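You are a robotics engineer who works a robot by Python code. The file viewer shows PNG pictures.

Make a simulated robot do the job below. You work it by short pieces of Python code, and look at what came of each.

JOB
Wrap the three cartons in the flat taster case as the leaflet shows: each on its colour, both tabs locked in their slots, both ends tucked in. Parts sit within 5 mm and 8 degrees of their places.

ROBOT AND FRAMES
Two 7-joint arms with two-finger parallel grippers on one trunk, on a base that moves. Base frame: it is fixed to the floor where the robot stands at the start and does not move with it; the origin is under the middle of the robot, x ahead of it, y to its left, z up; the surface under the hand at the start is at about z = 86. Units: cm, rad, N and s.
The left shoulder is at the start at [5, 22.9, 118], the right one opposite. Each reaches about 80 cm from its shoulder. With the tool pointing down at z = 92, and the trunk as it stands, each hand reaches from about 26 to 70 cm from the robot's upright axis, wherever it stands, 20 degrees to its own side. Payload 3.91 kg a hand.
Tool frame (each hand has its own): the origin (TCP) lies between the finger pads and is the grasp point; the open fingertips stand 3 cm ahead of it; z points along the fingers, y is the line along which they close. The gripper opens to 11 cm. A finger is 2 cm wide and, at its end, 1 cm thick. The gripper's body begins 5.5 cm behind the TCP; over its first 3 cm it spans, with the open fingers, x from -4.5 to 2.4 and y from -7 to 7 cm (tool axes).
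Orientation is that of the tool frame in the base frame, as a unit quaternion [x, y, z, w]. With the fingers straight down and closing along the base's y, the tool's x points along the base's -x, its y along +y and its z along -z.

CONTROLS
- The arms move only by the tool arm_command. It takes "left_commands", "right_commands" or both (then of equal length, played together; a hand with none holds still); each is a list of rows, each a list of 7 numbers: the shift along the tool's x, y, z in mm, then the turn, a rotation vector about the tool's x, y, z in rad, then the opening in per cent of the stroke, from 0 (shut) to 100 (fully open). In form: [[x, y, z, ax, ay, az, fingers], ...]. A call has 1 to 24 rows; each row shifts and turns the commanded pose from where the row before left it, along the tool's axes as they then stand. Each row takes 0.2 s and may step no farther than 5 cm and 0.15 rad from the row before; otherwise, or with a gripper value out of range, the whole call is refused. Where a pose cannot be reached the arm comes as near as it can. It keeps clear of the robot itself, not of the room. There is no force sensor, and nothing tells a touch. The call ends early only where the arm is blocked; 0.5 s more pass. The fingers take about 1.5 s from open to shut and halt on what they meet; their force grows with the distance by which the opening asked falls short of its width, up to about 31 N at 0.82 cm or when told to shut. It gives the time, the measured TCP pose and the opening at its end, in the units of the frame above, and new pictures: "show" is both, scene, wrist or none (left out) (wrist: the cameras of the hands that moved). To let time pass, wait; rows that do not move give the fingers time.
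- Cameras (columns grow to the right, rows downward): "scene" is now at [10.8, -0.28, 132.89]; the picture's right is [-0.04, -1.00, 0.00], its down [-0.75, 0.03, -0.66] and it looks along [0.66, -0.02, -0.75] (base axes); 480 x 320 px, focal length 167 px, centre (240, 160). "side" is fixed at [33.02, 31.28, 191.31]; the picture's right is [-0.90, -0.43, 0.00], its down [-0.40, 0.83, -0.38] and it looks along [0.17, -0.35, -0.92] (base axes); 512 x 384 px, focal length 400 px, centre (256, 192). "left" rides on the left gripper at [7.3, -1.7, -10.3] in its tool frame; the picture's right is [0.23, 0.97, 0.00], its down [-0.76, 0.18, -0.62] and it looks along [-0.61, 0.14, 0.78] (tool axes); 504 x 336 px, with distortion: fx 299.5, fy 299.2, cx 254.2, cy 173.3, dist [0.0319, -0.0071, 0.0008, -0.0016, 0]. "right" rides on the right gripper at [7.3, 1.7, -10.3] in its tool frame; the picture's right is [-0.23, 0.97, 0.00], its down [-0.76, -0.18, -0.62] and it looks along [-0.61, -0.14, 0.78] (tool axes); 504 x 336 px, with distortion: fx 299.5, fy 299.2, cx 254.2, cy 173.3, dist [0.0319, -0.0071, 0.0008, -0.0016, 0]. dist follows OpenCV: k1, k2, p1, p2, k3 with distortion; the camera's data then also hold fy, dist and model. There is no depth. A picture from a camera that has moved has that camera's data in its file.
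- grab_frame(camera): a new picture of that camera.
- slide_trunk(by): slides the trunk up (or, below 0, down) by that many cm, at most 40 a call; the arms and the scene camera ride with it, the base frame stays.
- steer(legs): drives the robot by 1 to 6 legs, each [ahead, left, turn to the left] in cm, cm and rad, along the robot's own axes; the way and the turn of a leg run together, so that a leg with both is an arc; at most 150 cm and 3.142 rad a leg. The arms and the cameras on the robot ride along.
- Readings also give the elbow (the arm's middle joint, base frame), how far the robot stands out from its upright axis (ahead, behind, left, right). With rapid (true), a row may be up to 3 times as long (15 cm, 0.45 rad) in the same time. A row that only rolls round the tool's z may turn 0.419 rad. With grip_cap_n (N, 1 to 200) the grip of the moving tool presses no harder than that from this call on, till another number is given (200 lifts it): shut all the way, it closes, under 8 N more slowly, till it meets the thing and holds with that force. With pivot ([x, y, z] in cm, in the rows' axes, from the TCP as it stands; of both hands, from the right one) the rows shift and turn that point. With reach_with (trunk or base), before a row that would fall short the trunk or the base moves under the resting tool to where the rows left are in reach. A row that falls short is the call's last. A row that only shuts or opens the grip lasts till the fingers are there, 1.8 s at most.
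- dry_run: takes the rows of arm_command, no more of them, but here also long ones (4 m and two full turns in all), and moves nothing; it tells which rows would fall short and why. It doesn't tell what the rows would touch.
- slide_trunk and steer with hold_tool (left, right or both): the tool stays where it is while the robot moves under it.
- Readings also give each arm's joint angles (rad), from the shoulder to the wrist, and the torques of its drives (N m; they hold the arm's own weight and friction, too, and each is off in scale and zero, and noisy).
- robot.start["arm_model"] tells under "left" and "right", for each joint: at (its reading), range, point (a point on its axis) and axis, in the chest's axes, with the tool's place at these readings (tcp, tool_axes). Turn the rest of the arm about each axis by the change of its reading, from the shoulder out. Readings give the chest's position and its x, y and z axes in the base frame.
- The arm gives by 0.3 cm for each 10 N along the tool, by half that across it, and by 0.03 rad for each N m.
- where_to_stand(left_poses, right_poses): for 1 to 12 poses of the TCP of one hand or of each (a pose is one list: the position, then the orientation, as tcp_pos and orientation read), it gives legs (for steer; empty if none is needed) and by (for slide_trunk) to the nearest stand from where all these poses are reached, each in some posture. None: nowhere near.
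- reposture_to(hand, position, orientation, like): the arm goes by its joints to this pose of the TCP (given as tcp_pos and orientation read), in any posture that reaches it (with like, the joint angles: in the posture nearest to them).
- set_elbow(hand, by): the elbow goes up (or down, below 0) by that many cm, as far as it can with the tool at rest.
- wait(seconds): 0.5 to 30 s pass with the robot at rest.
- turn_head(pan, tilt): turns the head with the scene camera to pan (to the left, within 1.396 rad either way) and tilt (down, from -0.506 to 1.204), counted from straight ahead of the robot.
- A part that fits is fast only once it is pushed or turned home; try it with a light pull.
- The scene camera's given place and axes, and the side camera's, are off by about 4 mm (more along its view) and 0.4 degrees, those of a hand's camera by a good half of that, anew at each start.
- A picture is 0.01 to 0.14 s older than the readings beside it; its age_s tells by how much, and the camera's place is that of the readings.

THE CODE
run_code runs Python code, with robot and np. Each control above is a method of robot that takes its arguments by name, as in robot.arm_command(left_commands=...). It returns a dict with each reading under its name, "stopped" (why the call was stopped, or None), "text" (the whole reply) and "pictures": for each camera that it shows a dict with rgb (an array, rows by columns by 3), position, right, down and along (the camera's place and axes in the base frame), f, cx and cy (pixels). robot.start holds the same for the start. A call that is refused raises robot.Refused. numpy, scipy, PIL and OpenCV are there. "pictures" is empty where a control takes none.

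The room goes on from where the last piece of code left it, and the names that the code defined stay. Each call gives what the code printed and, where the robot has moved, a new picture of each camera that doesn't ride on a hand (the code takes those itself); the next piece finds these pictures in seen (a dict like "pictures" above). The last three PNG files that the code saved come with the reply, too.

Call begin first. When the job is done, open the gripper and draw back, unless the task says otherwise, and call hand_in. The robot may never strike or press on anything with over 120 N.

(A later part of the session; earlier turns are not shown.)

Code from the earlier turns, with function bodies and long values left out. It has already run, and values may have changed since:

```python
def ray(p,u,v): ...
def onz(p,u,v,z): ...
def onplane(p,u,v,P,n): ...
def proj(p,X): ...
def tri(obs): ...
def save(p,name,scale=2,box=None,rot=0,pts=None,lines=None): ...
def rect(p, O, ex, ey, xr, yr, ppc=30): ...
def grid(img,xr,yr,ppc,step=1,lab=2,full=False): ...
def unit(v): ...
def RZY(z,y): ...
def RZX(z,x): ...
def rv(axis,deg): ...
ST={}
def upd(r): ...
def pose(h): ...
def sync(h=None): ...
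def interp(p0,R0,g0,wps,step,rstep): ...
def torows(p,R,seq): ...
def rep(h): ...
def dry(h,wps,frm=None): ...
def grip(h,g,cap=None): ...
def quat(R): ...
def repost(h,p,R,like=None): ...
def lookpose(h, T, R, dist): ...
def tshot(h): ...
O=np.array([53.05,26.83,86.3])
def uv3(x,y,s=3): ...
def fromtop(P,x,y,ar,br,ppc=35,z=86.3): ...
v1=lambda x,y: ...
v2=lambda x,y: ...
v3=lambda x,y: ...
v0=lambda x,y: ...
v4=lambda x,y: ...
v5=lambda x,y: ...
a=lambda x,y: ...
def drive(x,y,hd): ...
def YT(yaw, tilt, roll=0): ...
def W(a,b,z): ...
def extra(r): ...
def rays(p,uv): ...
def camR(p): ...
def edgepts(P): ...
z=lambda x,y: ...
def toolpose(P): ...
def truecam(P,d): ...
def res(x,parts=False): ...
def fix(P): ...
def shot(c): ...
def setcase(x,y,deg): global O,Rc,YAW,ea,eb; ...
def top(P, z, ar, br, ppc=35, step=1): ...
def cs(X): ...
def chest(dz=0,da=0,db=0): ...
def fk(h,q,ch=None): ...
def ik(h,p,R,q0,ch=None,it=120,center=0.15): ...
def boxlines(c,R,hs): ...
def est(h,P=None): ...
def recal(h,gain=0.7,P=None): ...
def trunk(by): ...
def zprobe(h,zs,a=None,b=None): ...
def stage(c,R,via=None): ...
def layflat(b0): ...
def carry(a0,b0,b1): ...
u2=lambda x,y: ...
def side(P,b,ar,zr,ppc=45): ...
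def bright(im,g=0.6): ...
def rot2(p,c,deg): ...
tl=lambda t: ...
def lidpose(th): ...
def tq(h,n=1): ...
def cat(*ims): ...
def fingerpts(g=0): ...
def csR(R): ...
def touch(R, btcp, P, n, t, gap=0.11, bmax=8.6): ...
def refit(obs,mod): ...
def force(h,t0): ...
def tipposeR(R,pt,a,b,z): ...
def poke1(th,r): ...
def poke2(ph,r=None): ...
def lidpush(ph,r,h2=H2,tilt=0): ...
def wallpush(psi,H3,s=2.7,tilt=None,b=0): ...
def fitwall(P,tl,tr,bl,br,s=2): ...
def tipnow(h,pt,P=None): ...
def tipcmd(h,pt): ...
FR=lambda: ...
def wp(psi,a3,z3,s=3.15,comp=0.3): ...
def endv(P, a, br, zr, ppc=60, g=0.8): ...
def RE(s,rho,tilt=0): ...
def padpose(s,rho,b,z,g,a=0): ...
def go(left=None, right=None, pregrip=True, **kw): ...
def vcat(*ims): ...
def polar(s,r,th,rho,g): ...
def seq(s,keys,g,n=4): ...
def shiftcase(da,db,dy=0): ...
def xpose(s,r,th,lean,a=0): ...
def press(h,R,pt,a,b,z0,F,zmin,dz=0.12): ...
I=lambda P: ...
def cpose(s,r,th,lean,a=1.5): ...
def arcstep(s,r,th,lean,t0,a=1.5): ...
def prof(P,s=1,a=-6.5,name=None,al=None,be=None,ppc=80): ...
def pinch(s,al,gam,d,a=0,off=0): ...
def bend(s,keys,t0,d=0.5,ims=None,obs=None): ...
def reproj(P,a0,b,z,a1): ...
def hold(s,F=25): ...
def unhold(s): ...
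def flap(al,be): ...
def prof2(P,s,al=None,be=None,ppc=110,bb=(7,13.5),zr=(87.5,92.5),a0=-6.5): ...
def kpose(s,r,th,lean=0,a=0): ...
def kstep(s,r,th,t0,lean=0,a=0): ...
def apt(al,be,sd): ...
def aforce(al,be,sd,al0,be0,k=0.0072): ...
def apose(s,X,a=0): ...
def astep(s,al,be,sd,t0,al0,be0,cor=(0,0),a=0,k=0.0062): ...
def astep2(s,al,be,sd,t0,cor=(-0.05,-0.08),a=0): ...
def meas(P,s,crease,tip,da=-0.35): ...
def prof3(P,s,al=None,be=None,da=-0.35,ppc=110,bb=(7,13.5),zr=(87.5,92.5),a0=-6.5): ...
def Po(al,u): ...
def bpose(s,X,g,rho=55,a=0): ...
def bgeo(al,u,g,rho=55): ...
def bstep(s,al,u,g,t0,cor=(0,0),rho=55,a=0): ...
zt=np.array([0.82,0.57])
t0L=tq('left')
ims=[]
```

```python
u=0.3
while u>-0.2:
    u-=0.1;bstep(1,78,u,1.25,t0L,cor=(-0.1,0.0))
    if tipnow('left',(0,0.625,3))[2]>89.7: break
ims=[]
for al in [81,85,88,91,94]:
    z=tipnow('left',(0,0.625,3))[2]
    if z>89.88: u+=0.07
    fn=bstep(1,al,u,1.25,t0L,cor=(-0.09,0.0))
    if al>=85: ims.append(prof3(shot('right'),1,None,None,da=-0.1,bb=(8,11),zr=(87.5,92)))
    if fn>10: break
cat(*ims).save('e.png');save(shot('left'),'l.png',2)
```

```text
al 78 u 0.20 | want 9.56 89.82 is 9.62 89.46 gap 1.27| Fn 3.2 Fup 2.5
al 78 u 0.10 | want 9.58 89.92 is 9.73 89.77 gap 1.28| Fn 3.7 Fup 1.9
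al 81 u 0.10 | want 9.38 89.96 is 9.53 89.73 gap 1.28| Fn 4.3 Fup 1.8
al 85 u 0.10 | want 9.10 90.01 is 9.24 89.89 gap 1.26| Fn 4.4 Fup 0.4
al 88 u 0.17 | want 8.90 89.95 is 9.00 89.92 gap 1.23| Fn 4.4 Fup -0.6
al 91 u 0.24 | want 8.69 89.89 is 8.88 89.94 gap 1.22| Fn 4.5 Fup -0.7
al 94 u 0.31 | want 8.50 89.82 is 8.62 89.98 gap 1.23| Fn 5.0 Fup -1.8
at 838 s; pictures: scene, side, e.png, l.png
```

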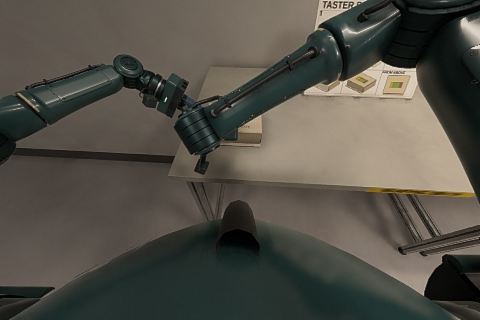

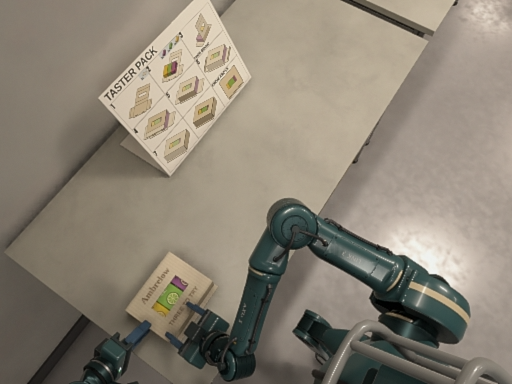

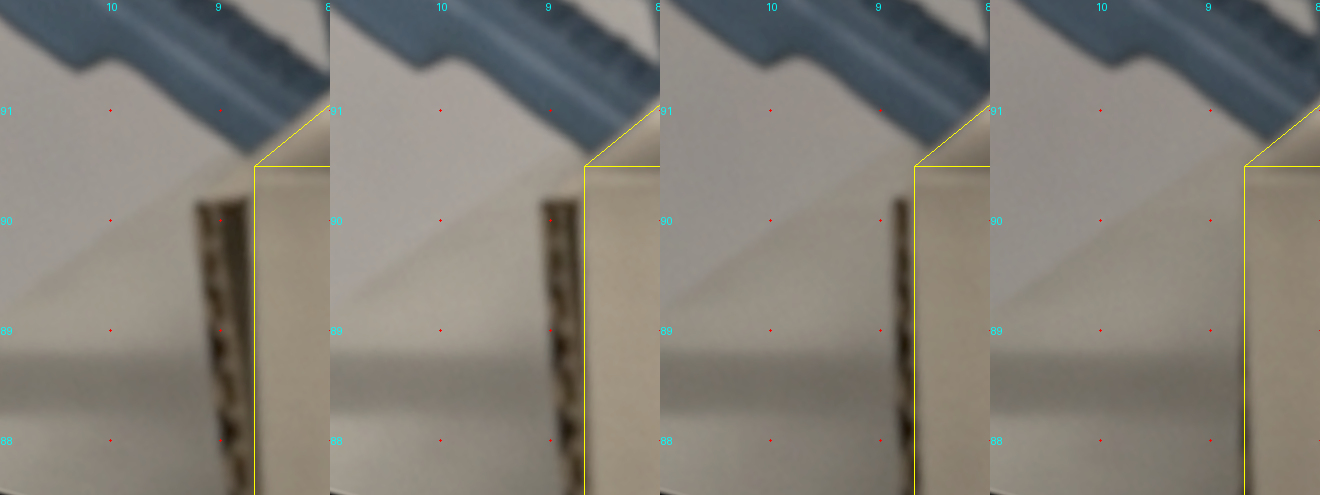

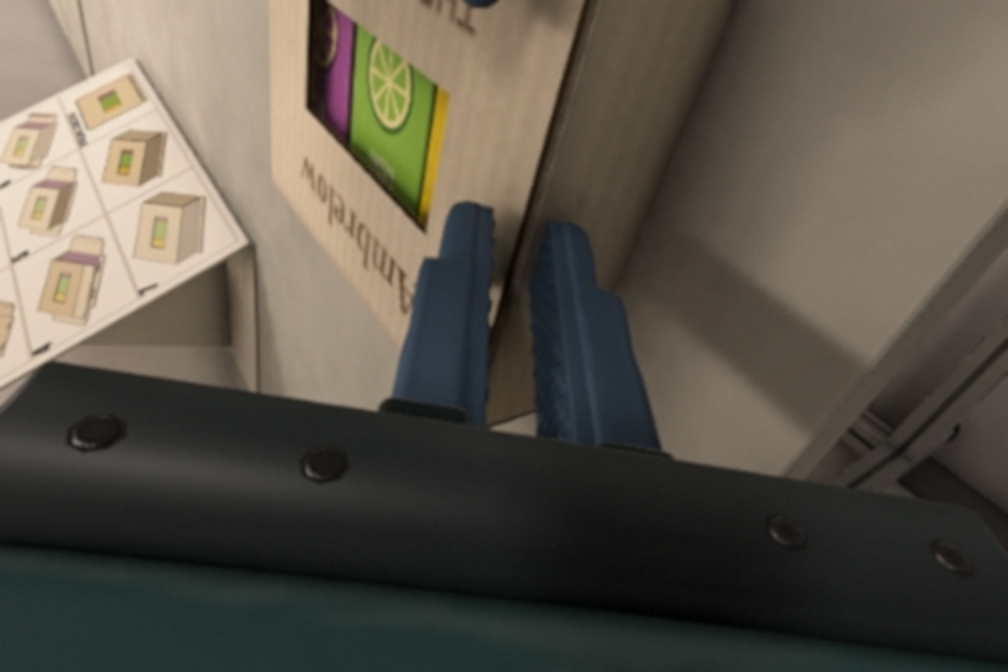

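```python
upd(robot.wait(seconds=2));ims=[]
for al in [90,86,82,78]:
    fn=bstep(1,al,0.25,1.25,t0L);ims.append(prof3(shot('right'),1,None,None,da=-0.1,bb=(8,11),zr=(87.5,92)))
cat(*ims).save('e.png')
if abs(fn)<1.5:
    go(left=[bpose(1,Po(78,0.25)+5*zt,1.25)[:2],(W(0,21,99),RE(1,20))])
    unhold(1)
    go(right=[(W(-15,6,95),YT(15,52),100),(W(-15,8,91.5),YT(20,55),100)])
    PR=shot('right');save(PR,'r.png',2,rot=180)
```

```text
al 90 u 0.25 | want 8.76 89.88 is 8.82 89.81 gap 1.22| Fn 0.5 Fup -0.2
al 86 u 0.25 | want 9.02 89.86 is 9.11 89.81 gap 1.22| Fn 0.3 Fup 0.3
al 82 u 0.25 | want 9.29 89.83 is 9.38 89.72 gap 1.22| Fn 0.1 Fup 0.6
al 78 u 0.25 | want 9.55 89.77 is 9.50 89.68 gap 1.22| Fn -0.2 Fup 0.7
  left tcp [61.52 48.54 98.99] err [-0.088  0.031 -0.01 ] rot err deg [0.2 0.3 0.1] gap 1.22 q [ 1.73  0.77 -1.59  1.3   1.97 -1.53  0.5 ]
  right tcp [50.21 31.86 96.03] err [-0.007  0.026  0.086] rot err deg [ 0.1 -0.1  0.2] gap 7.1 q [ 1.98 -0.   -1.92  1.91  1.03 -1.47  2.06]
  right tcp [44.98 37.57 91.68] err [-0.083  0.027  0.18 ] rot err deg [ 0.   0.  -0.2] gap 10.97 q [ 1.92 -0.12 -1.98  2.04  0.75 -1.39  2.12]
at 850 s; pictures: scene, side, e.png, r.png
```

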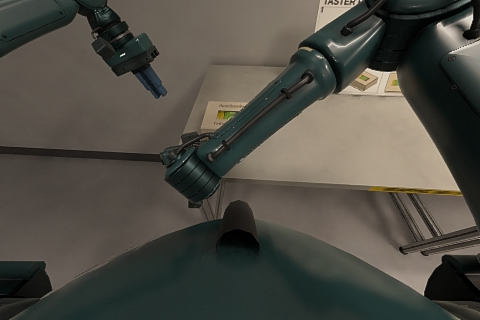

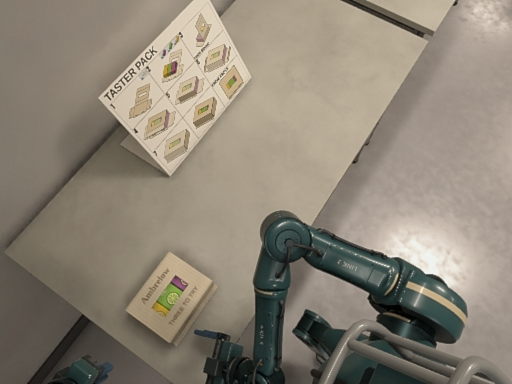

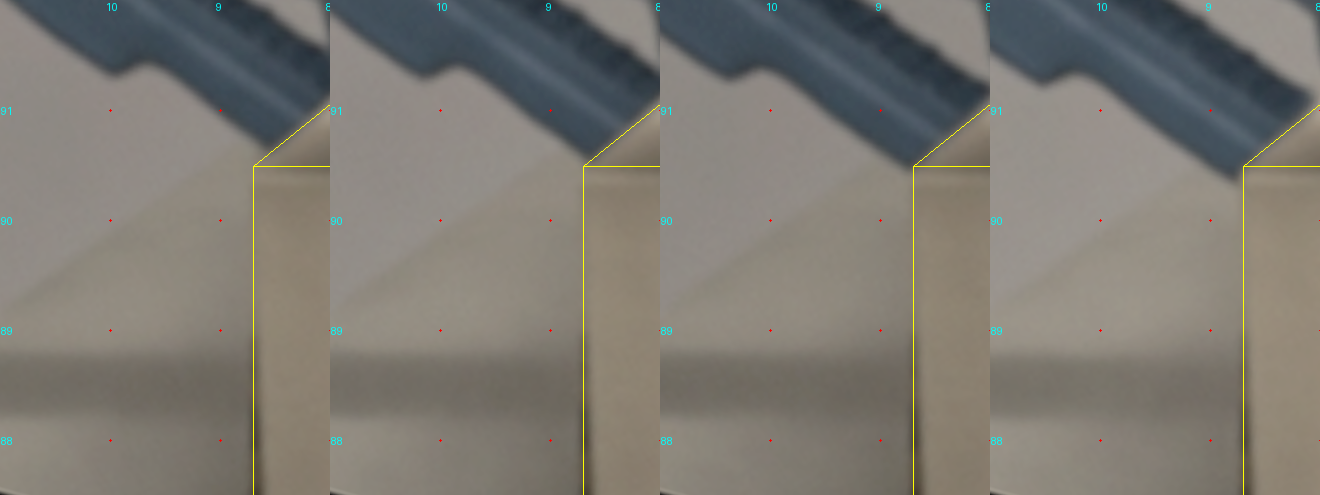

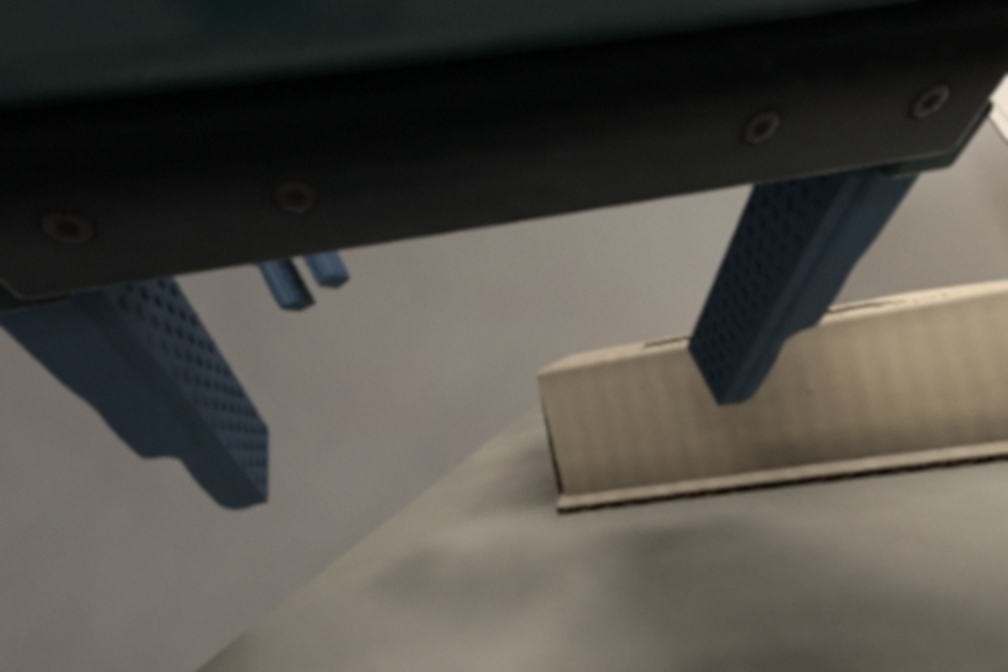

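```python
go(right=[(W(-13,2,93),YT(10,42))],left=[(W(0,20,97),YT(-90,30),100)])
Pf=shot('right');save(Pf,'front.png',2,rot=180)
go(left=[(W(0,17,92.5),YT(-90,50))],right=[(W(-14,-2,97),YT(15,40))])
go(right=[(W(-10,-12,101),YT(40,30)),(W(0,-20,97),YT(90,30)),(W(0,-17,92.5),YT(90,50))])
PLs=shot('left');PRs=shot('right')
vcat(bright(side(PLs,8.65,(-9,8),(85.5,91.5),60),0.7),bright(side(PRs,-8.65,(-9,8),(85.5,91.5),60),0.7)).save('ends.png')
cat(I(PLs).rotate(180),I(PRs).rotate(180)).resize((1512,504)).save('raw.png')
```

```text
left tcp [61.37 47.39 96.95] err [-0.11  -0.128 -0.05 ] rot err deg [-0.   0.4  0.1] gap 10.98 q [ 1.54  0.8  -1.36  1.3   1.97 -1.52 -1.09]
  right tcp [46.06 31.54 92.99] err [-0.216  0.205 -0.01 ] rot err deg [0.1 0.1 0.1] gap 10.97 q [ 1.97  0.08 -1.92  2.06  1.06 -1.34  1.99]
  left tcp [60.85 44.49 92.64] err [-0.244 -0.052  0.14 ] rot err deg [0.1 0.4 0.1] gap 10.98 q [ 1.3   0.82 -1.24  1.29  2.18 -1.33 -1.25]
  right tcp [44.6  27.46 97.02] err [-0.171 -0.037  0.02 ] rot err deg [ 0.2 -0.2  0.1] gap 10.97 q [ 2.05  0.29 -1.86  2.22  1.14 -1.29  1.83]
  right tcp [56.76 10.87 92.6 ] err [0.031 0.046 0.1  ] rot err deg [-0.1 -0.2  0. ] gap 10.97 q [ 1.56  0.86 -1.63  1.49  2.34 -1.02 -1.15]
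at 860 s; pictures: scene, side, front.png, ends.png, raw.png
```

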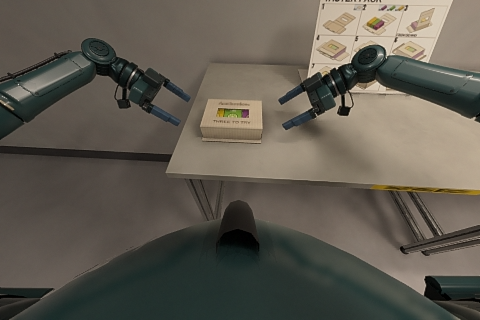

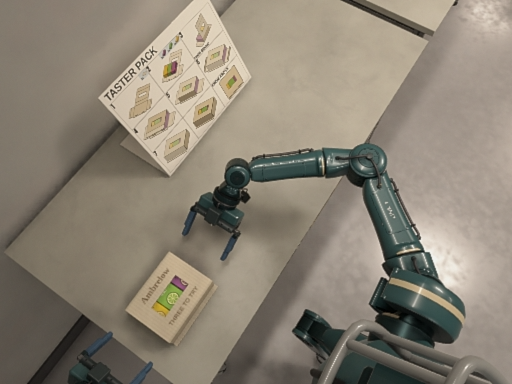

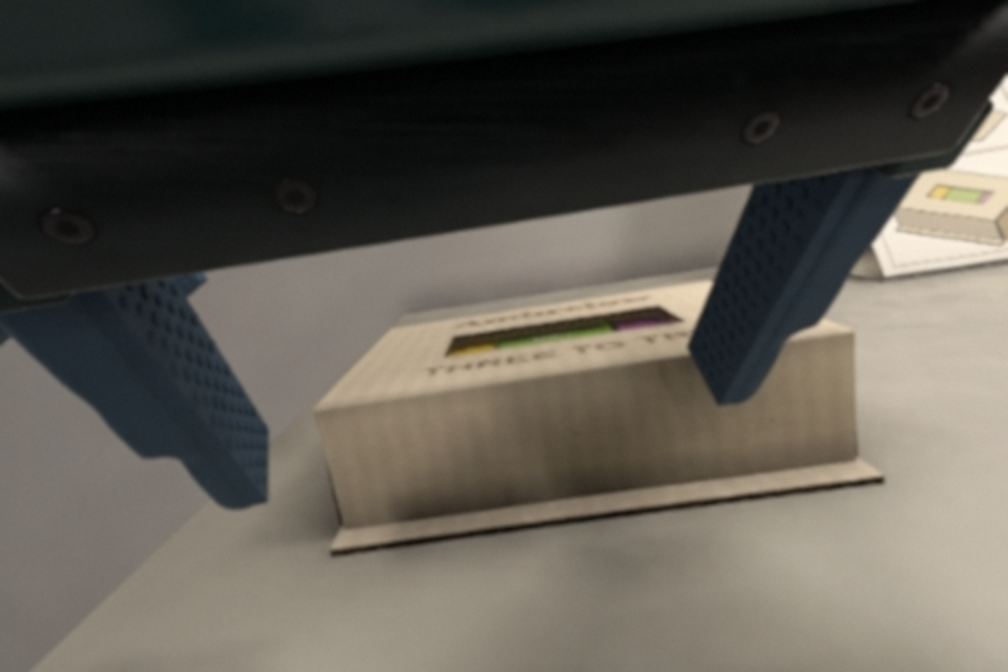

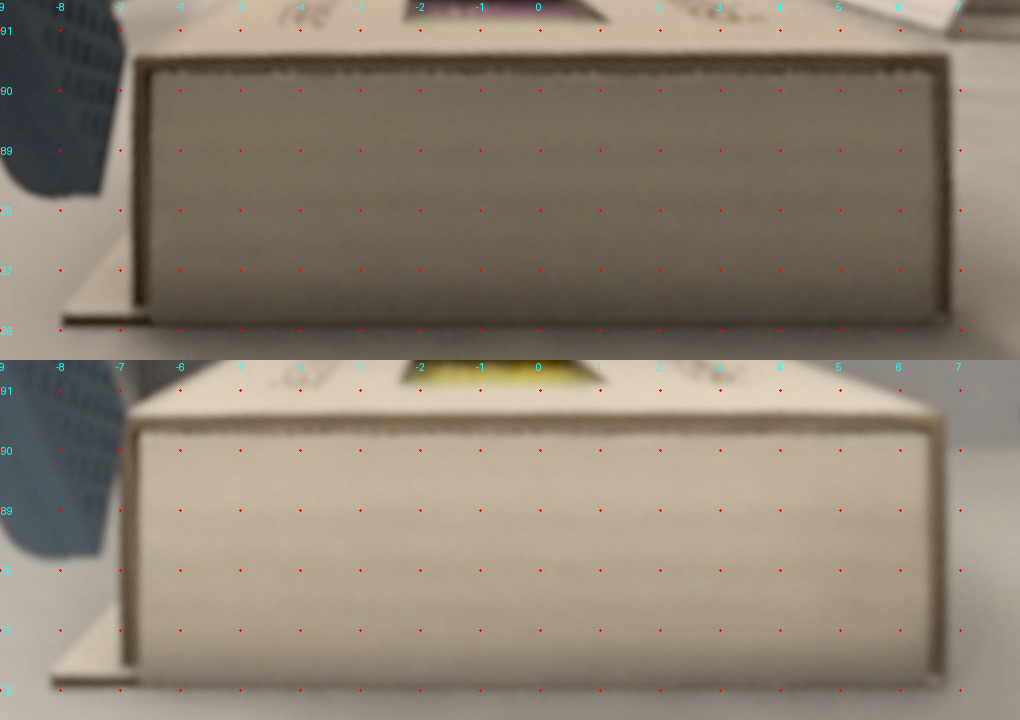

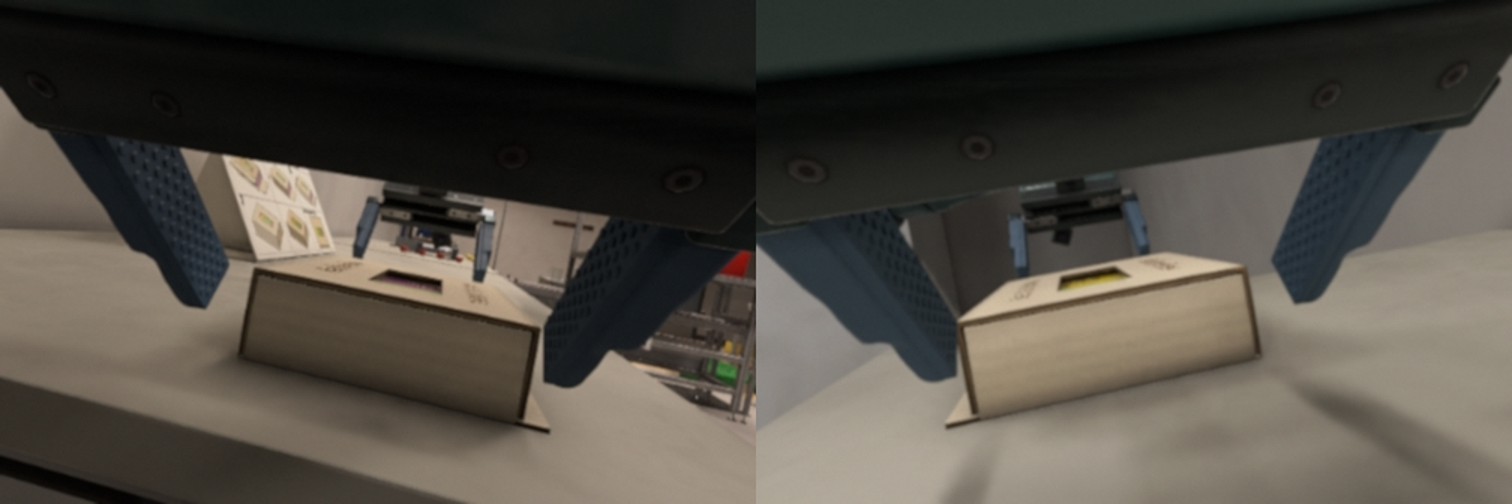

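```python
go(left=[(W(0,20,97),YT(-90,30)),(W(0,22,103),YT(-90,5))],right=[(W(0,-20,97),YT(90,30)),(W(0,-22,103),YT(90,5))])
go(right=[(W(0,-5,101),YT(90,0))]);A=shot('right');go(right=[(W(-2,-22,104),YT(60,5))])
go(left=[(W(0,5,101),YT(-90,0))]);B=shot('left');go(left=[(W(-2,22,104),YT(-60,5))])
ims=[]
for P in(B,A): ims.append(cat(top(P,90.5,(-3.5,3),(-6,6),45),top(P,89.85,(-3.5,3),(-6,6),45)))
vcat(*ims).save('win.png')
go(left=[(W(-12,24,108),YT(-20,5))],right=[(W(-12,-24,108),YT(20,5))])
upd(robot.wait(seconds=15))
Ps=shot('scene');save(Ps,'s.png',5,box=(180,85,290,160))
print(O,YAW,ST['left_finger_gap'],ST['right_finger_gap'])
```

```text
left tcp [ 61.76  49.49 103.09] err [ 0.024 -0.011  0.09 ] rot err deg [0.1 0.2 0.2] gap 10.98 q [ 1.82  0.67 -1.52  1.25  1.77 -1.78 -0.99]
  right tcp [ 56.17   5.91 103.1 ] err [0.083 0.045 0.1  ] rot err deg [-0.1 -0.2 -0.3] gap 10.97 q [ 2.03  0.63 -1.83  1.38  1.99 -1.59 -0.8 ]
  right tcp [ 58.43  22.77 100.94] err [ 0.16   0.046 -0.06 ] rot err deg [ 0.   0.2 -0. ] gap 10.97 q [ 1.96  0.15 -1.84  1.12  2.01 -1.57 -0.61]
  right tcp [ 53.97   6.12 103.97] err [-0.134 -0.002 -0.03 ] rot err deg [-0.  -0.   0.1] gap 10.97 q [ 2.12  0.68 -1.9   1.52  2.   -1.54 -0.22]
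  left tcp [ 59.6   32.69 100.91] err [ 0.046  0.048 -0.09 ] rot err deg [0.1 0.6 0.2] gap 10.98 q [ 1.79  0.28 -1.55  1.19  1.74 -1.73 -0.68]
  left tcp [ 59.71  49.9  104.05] err [-0.043  0.142  0.05 ] rot err deg [ 0.   0.2 -0. ] gap 10.98 q [ 1.85  0.75 -1.53  1.41  1.78 -1.75 -0.4 ]
  left tcp [ 50.22  52.88 107.92] err [ 0.128 -0.145 -0.08 ] rot err deg [0.2 0.2 0.3] gap 10.98 q [ 2.02  0.98 -1.53  1.8   1.88 -1.84  0.48]
  right tcp [ 43.89   5.4  108.11] err [-0.04  -0.022  0.11 ] rot err deg [-0.3 -0.3 -0.1] gap 10.97 q [ 2.4   0.86 -1.96  1.9   2.08 -1.58  0.65]
[58.912 27.683 86.3  ] -7.376341886091497 10.98 10.97
at 886 s; pictures: scene, side, win.png, s.png
```

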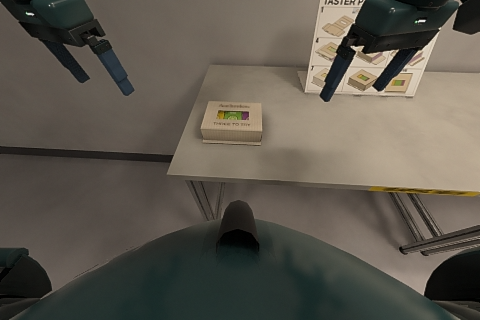

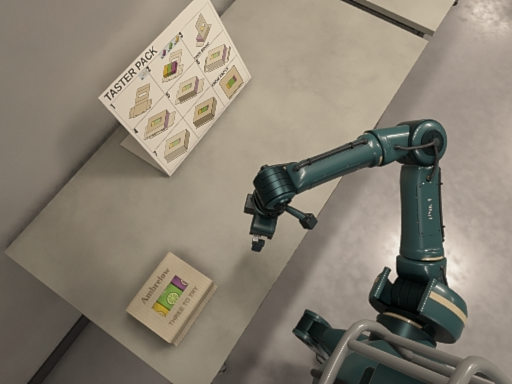

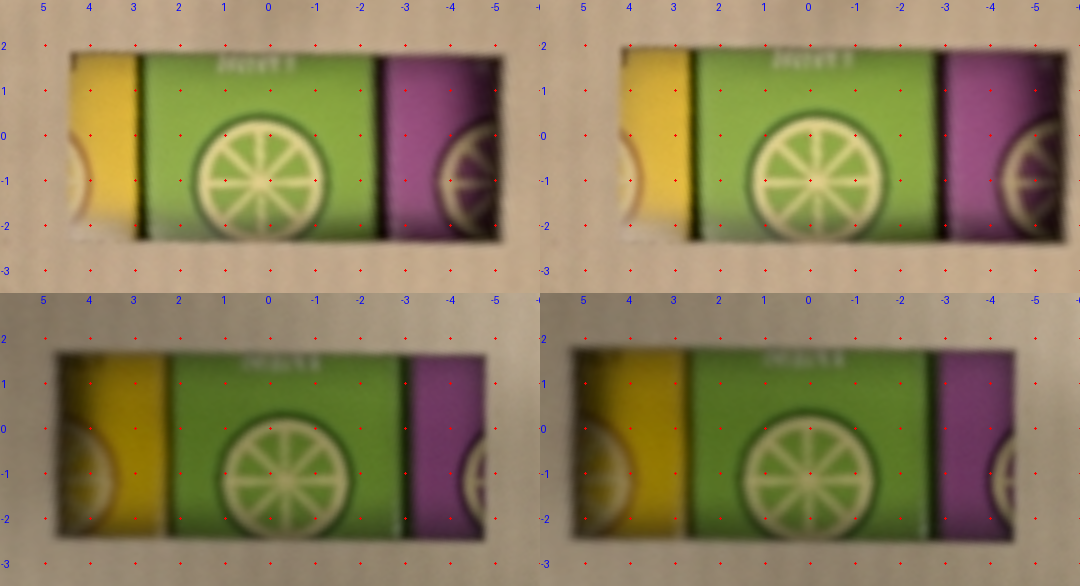

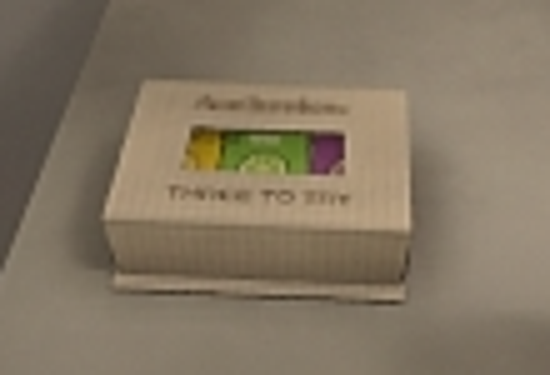

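Request:
hand_in()

```text
Handed in.
```

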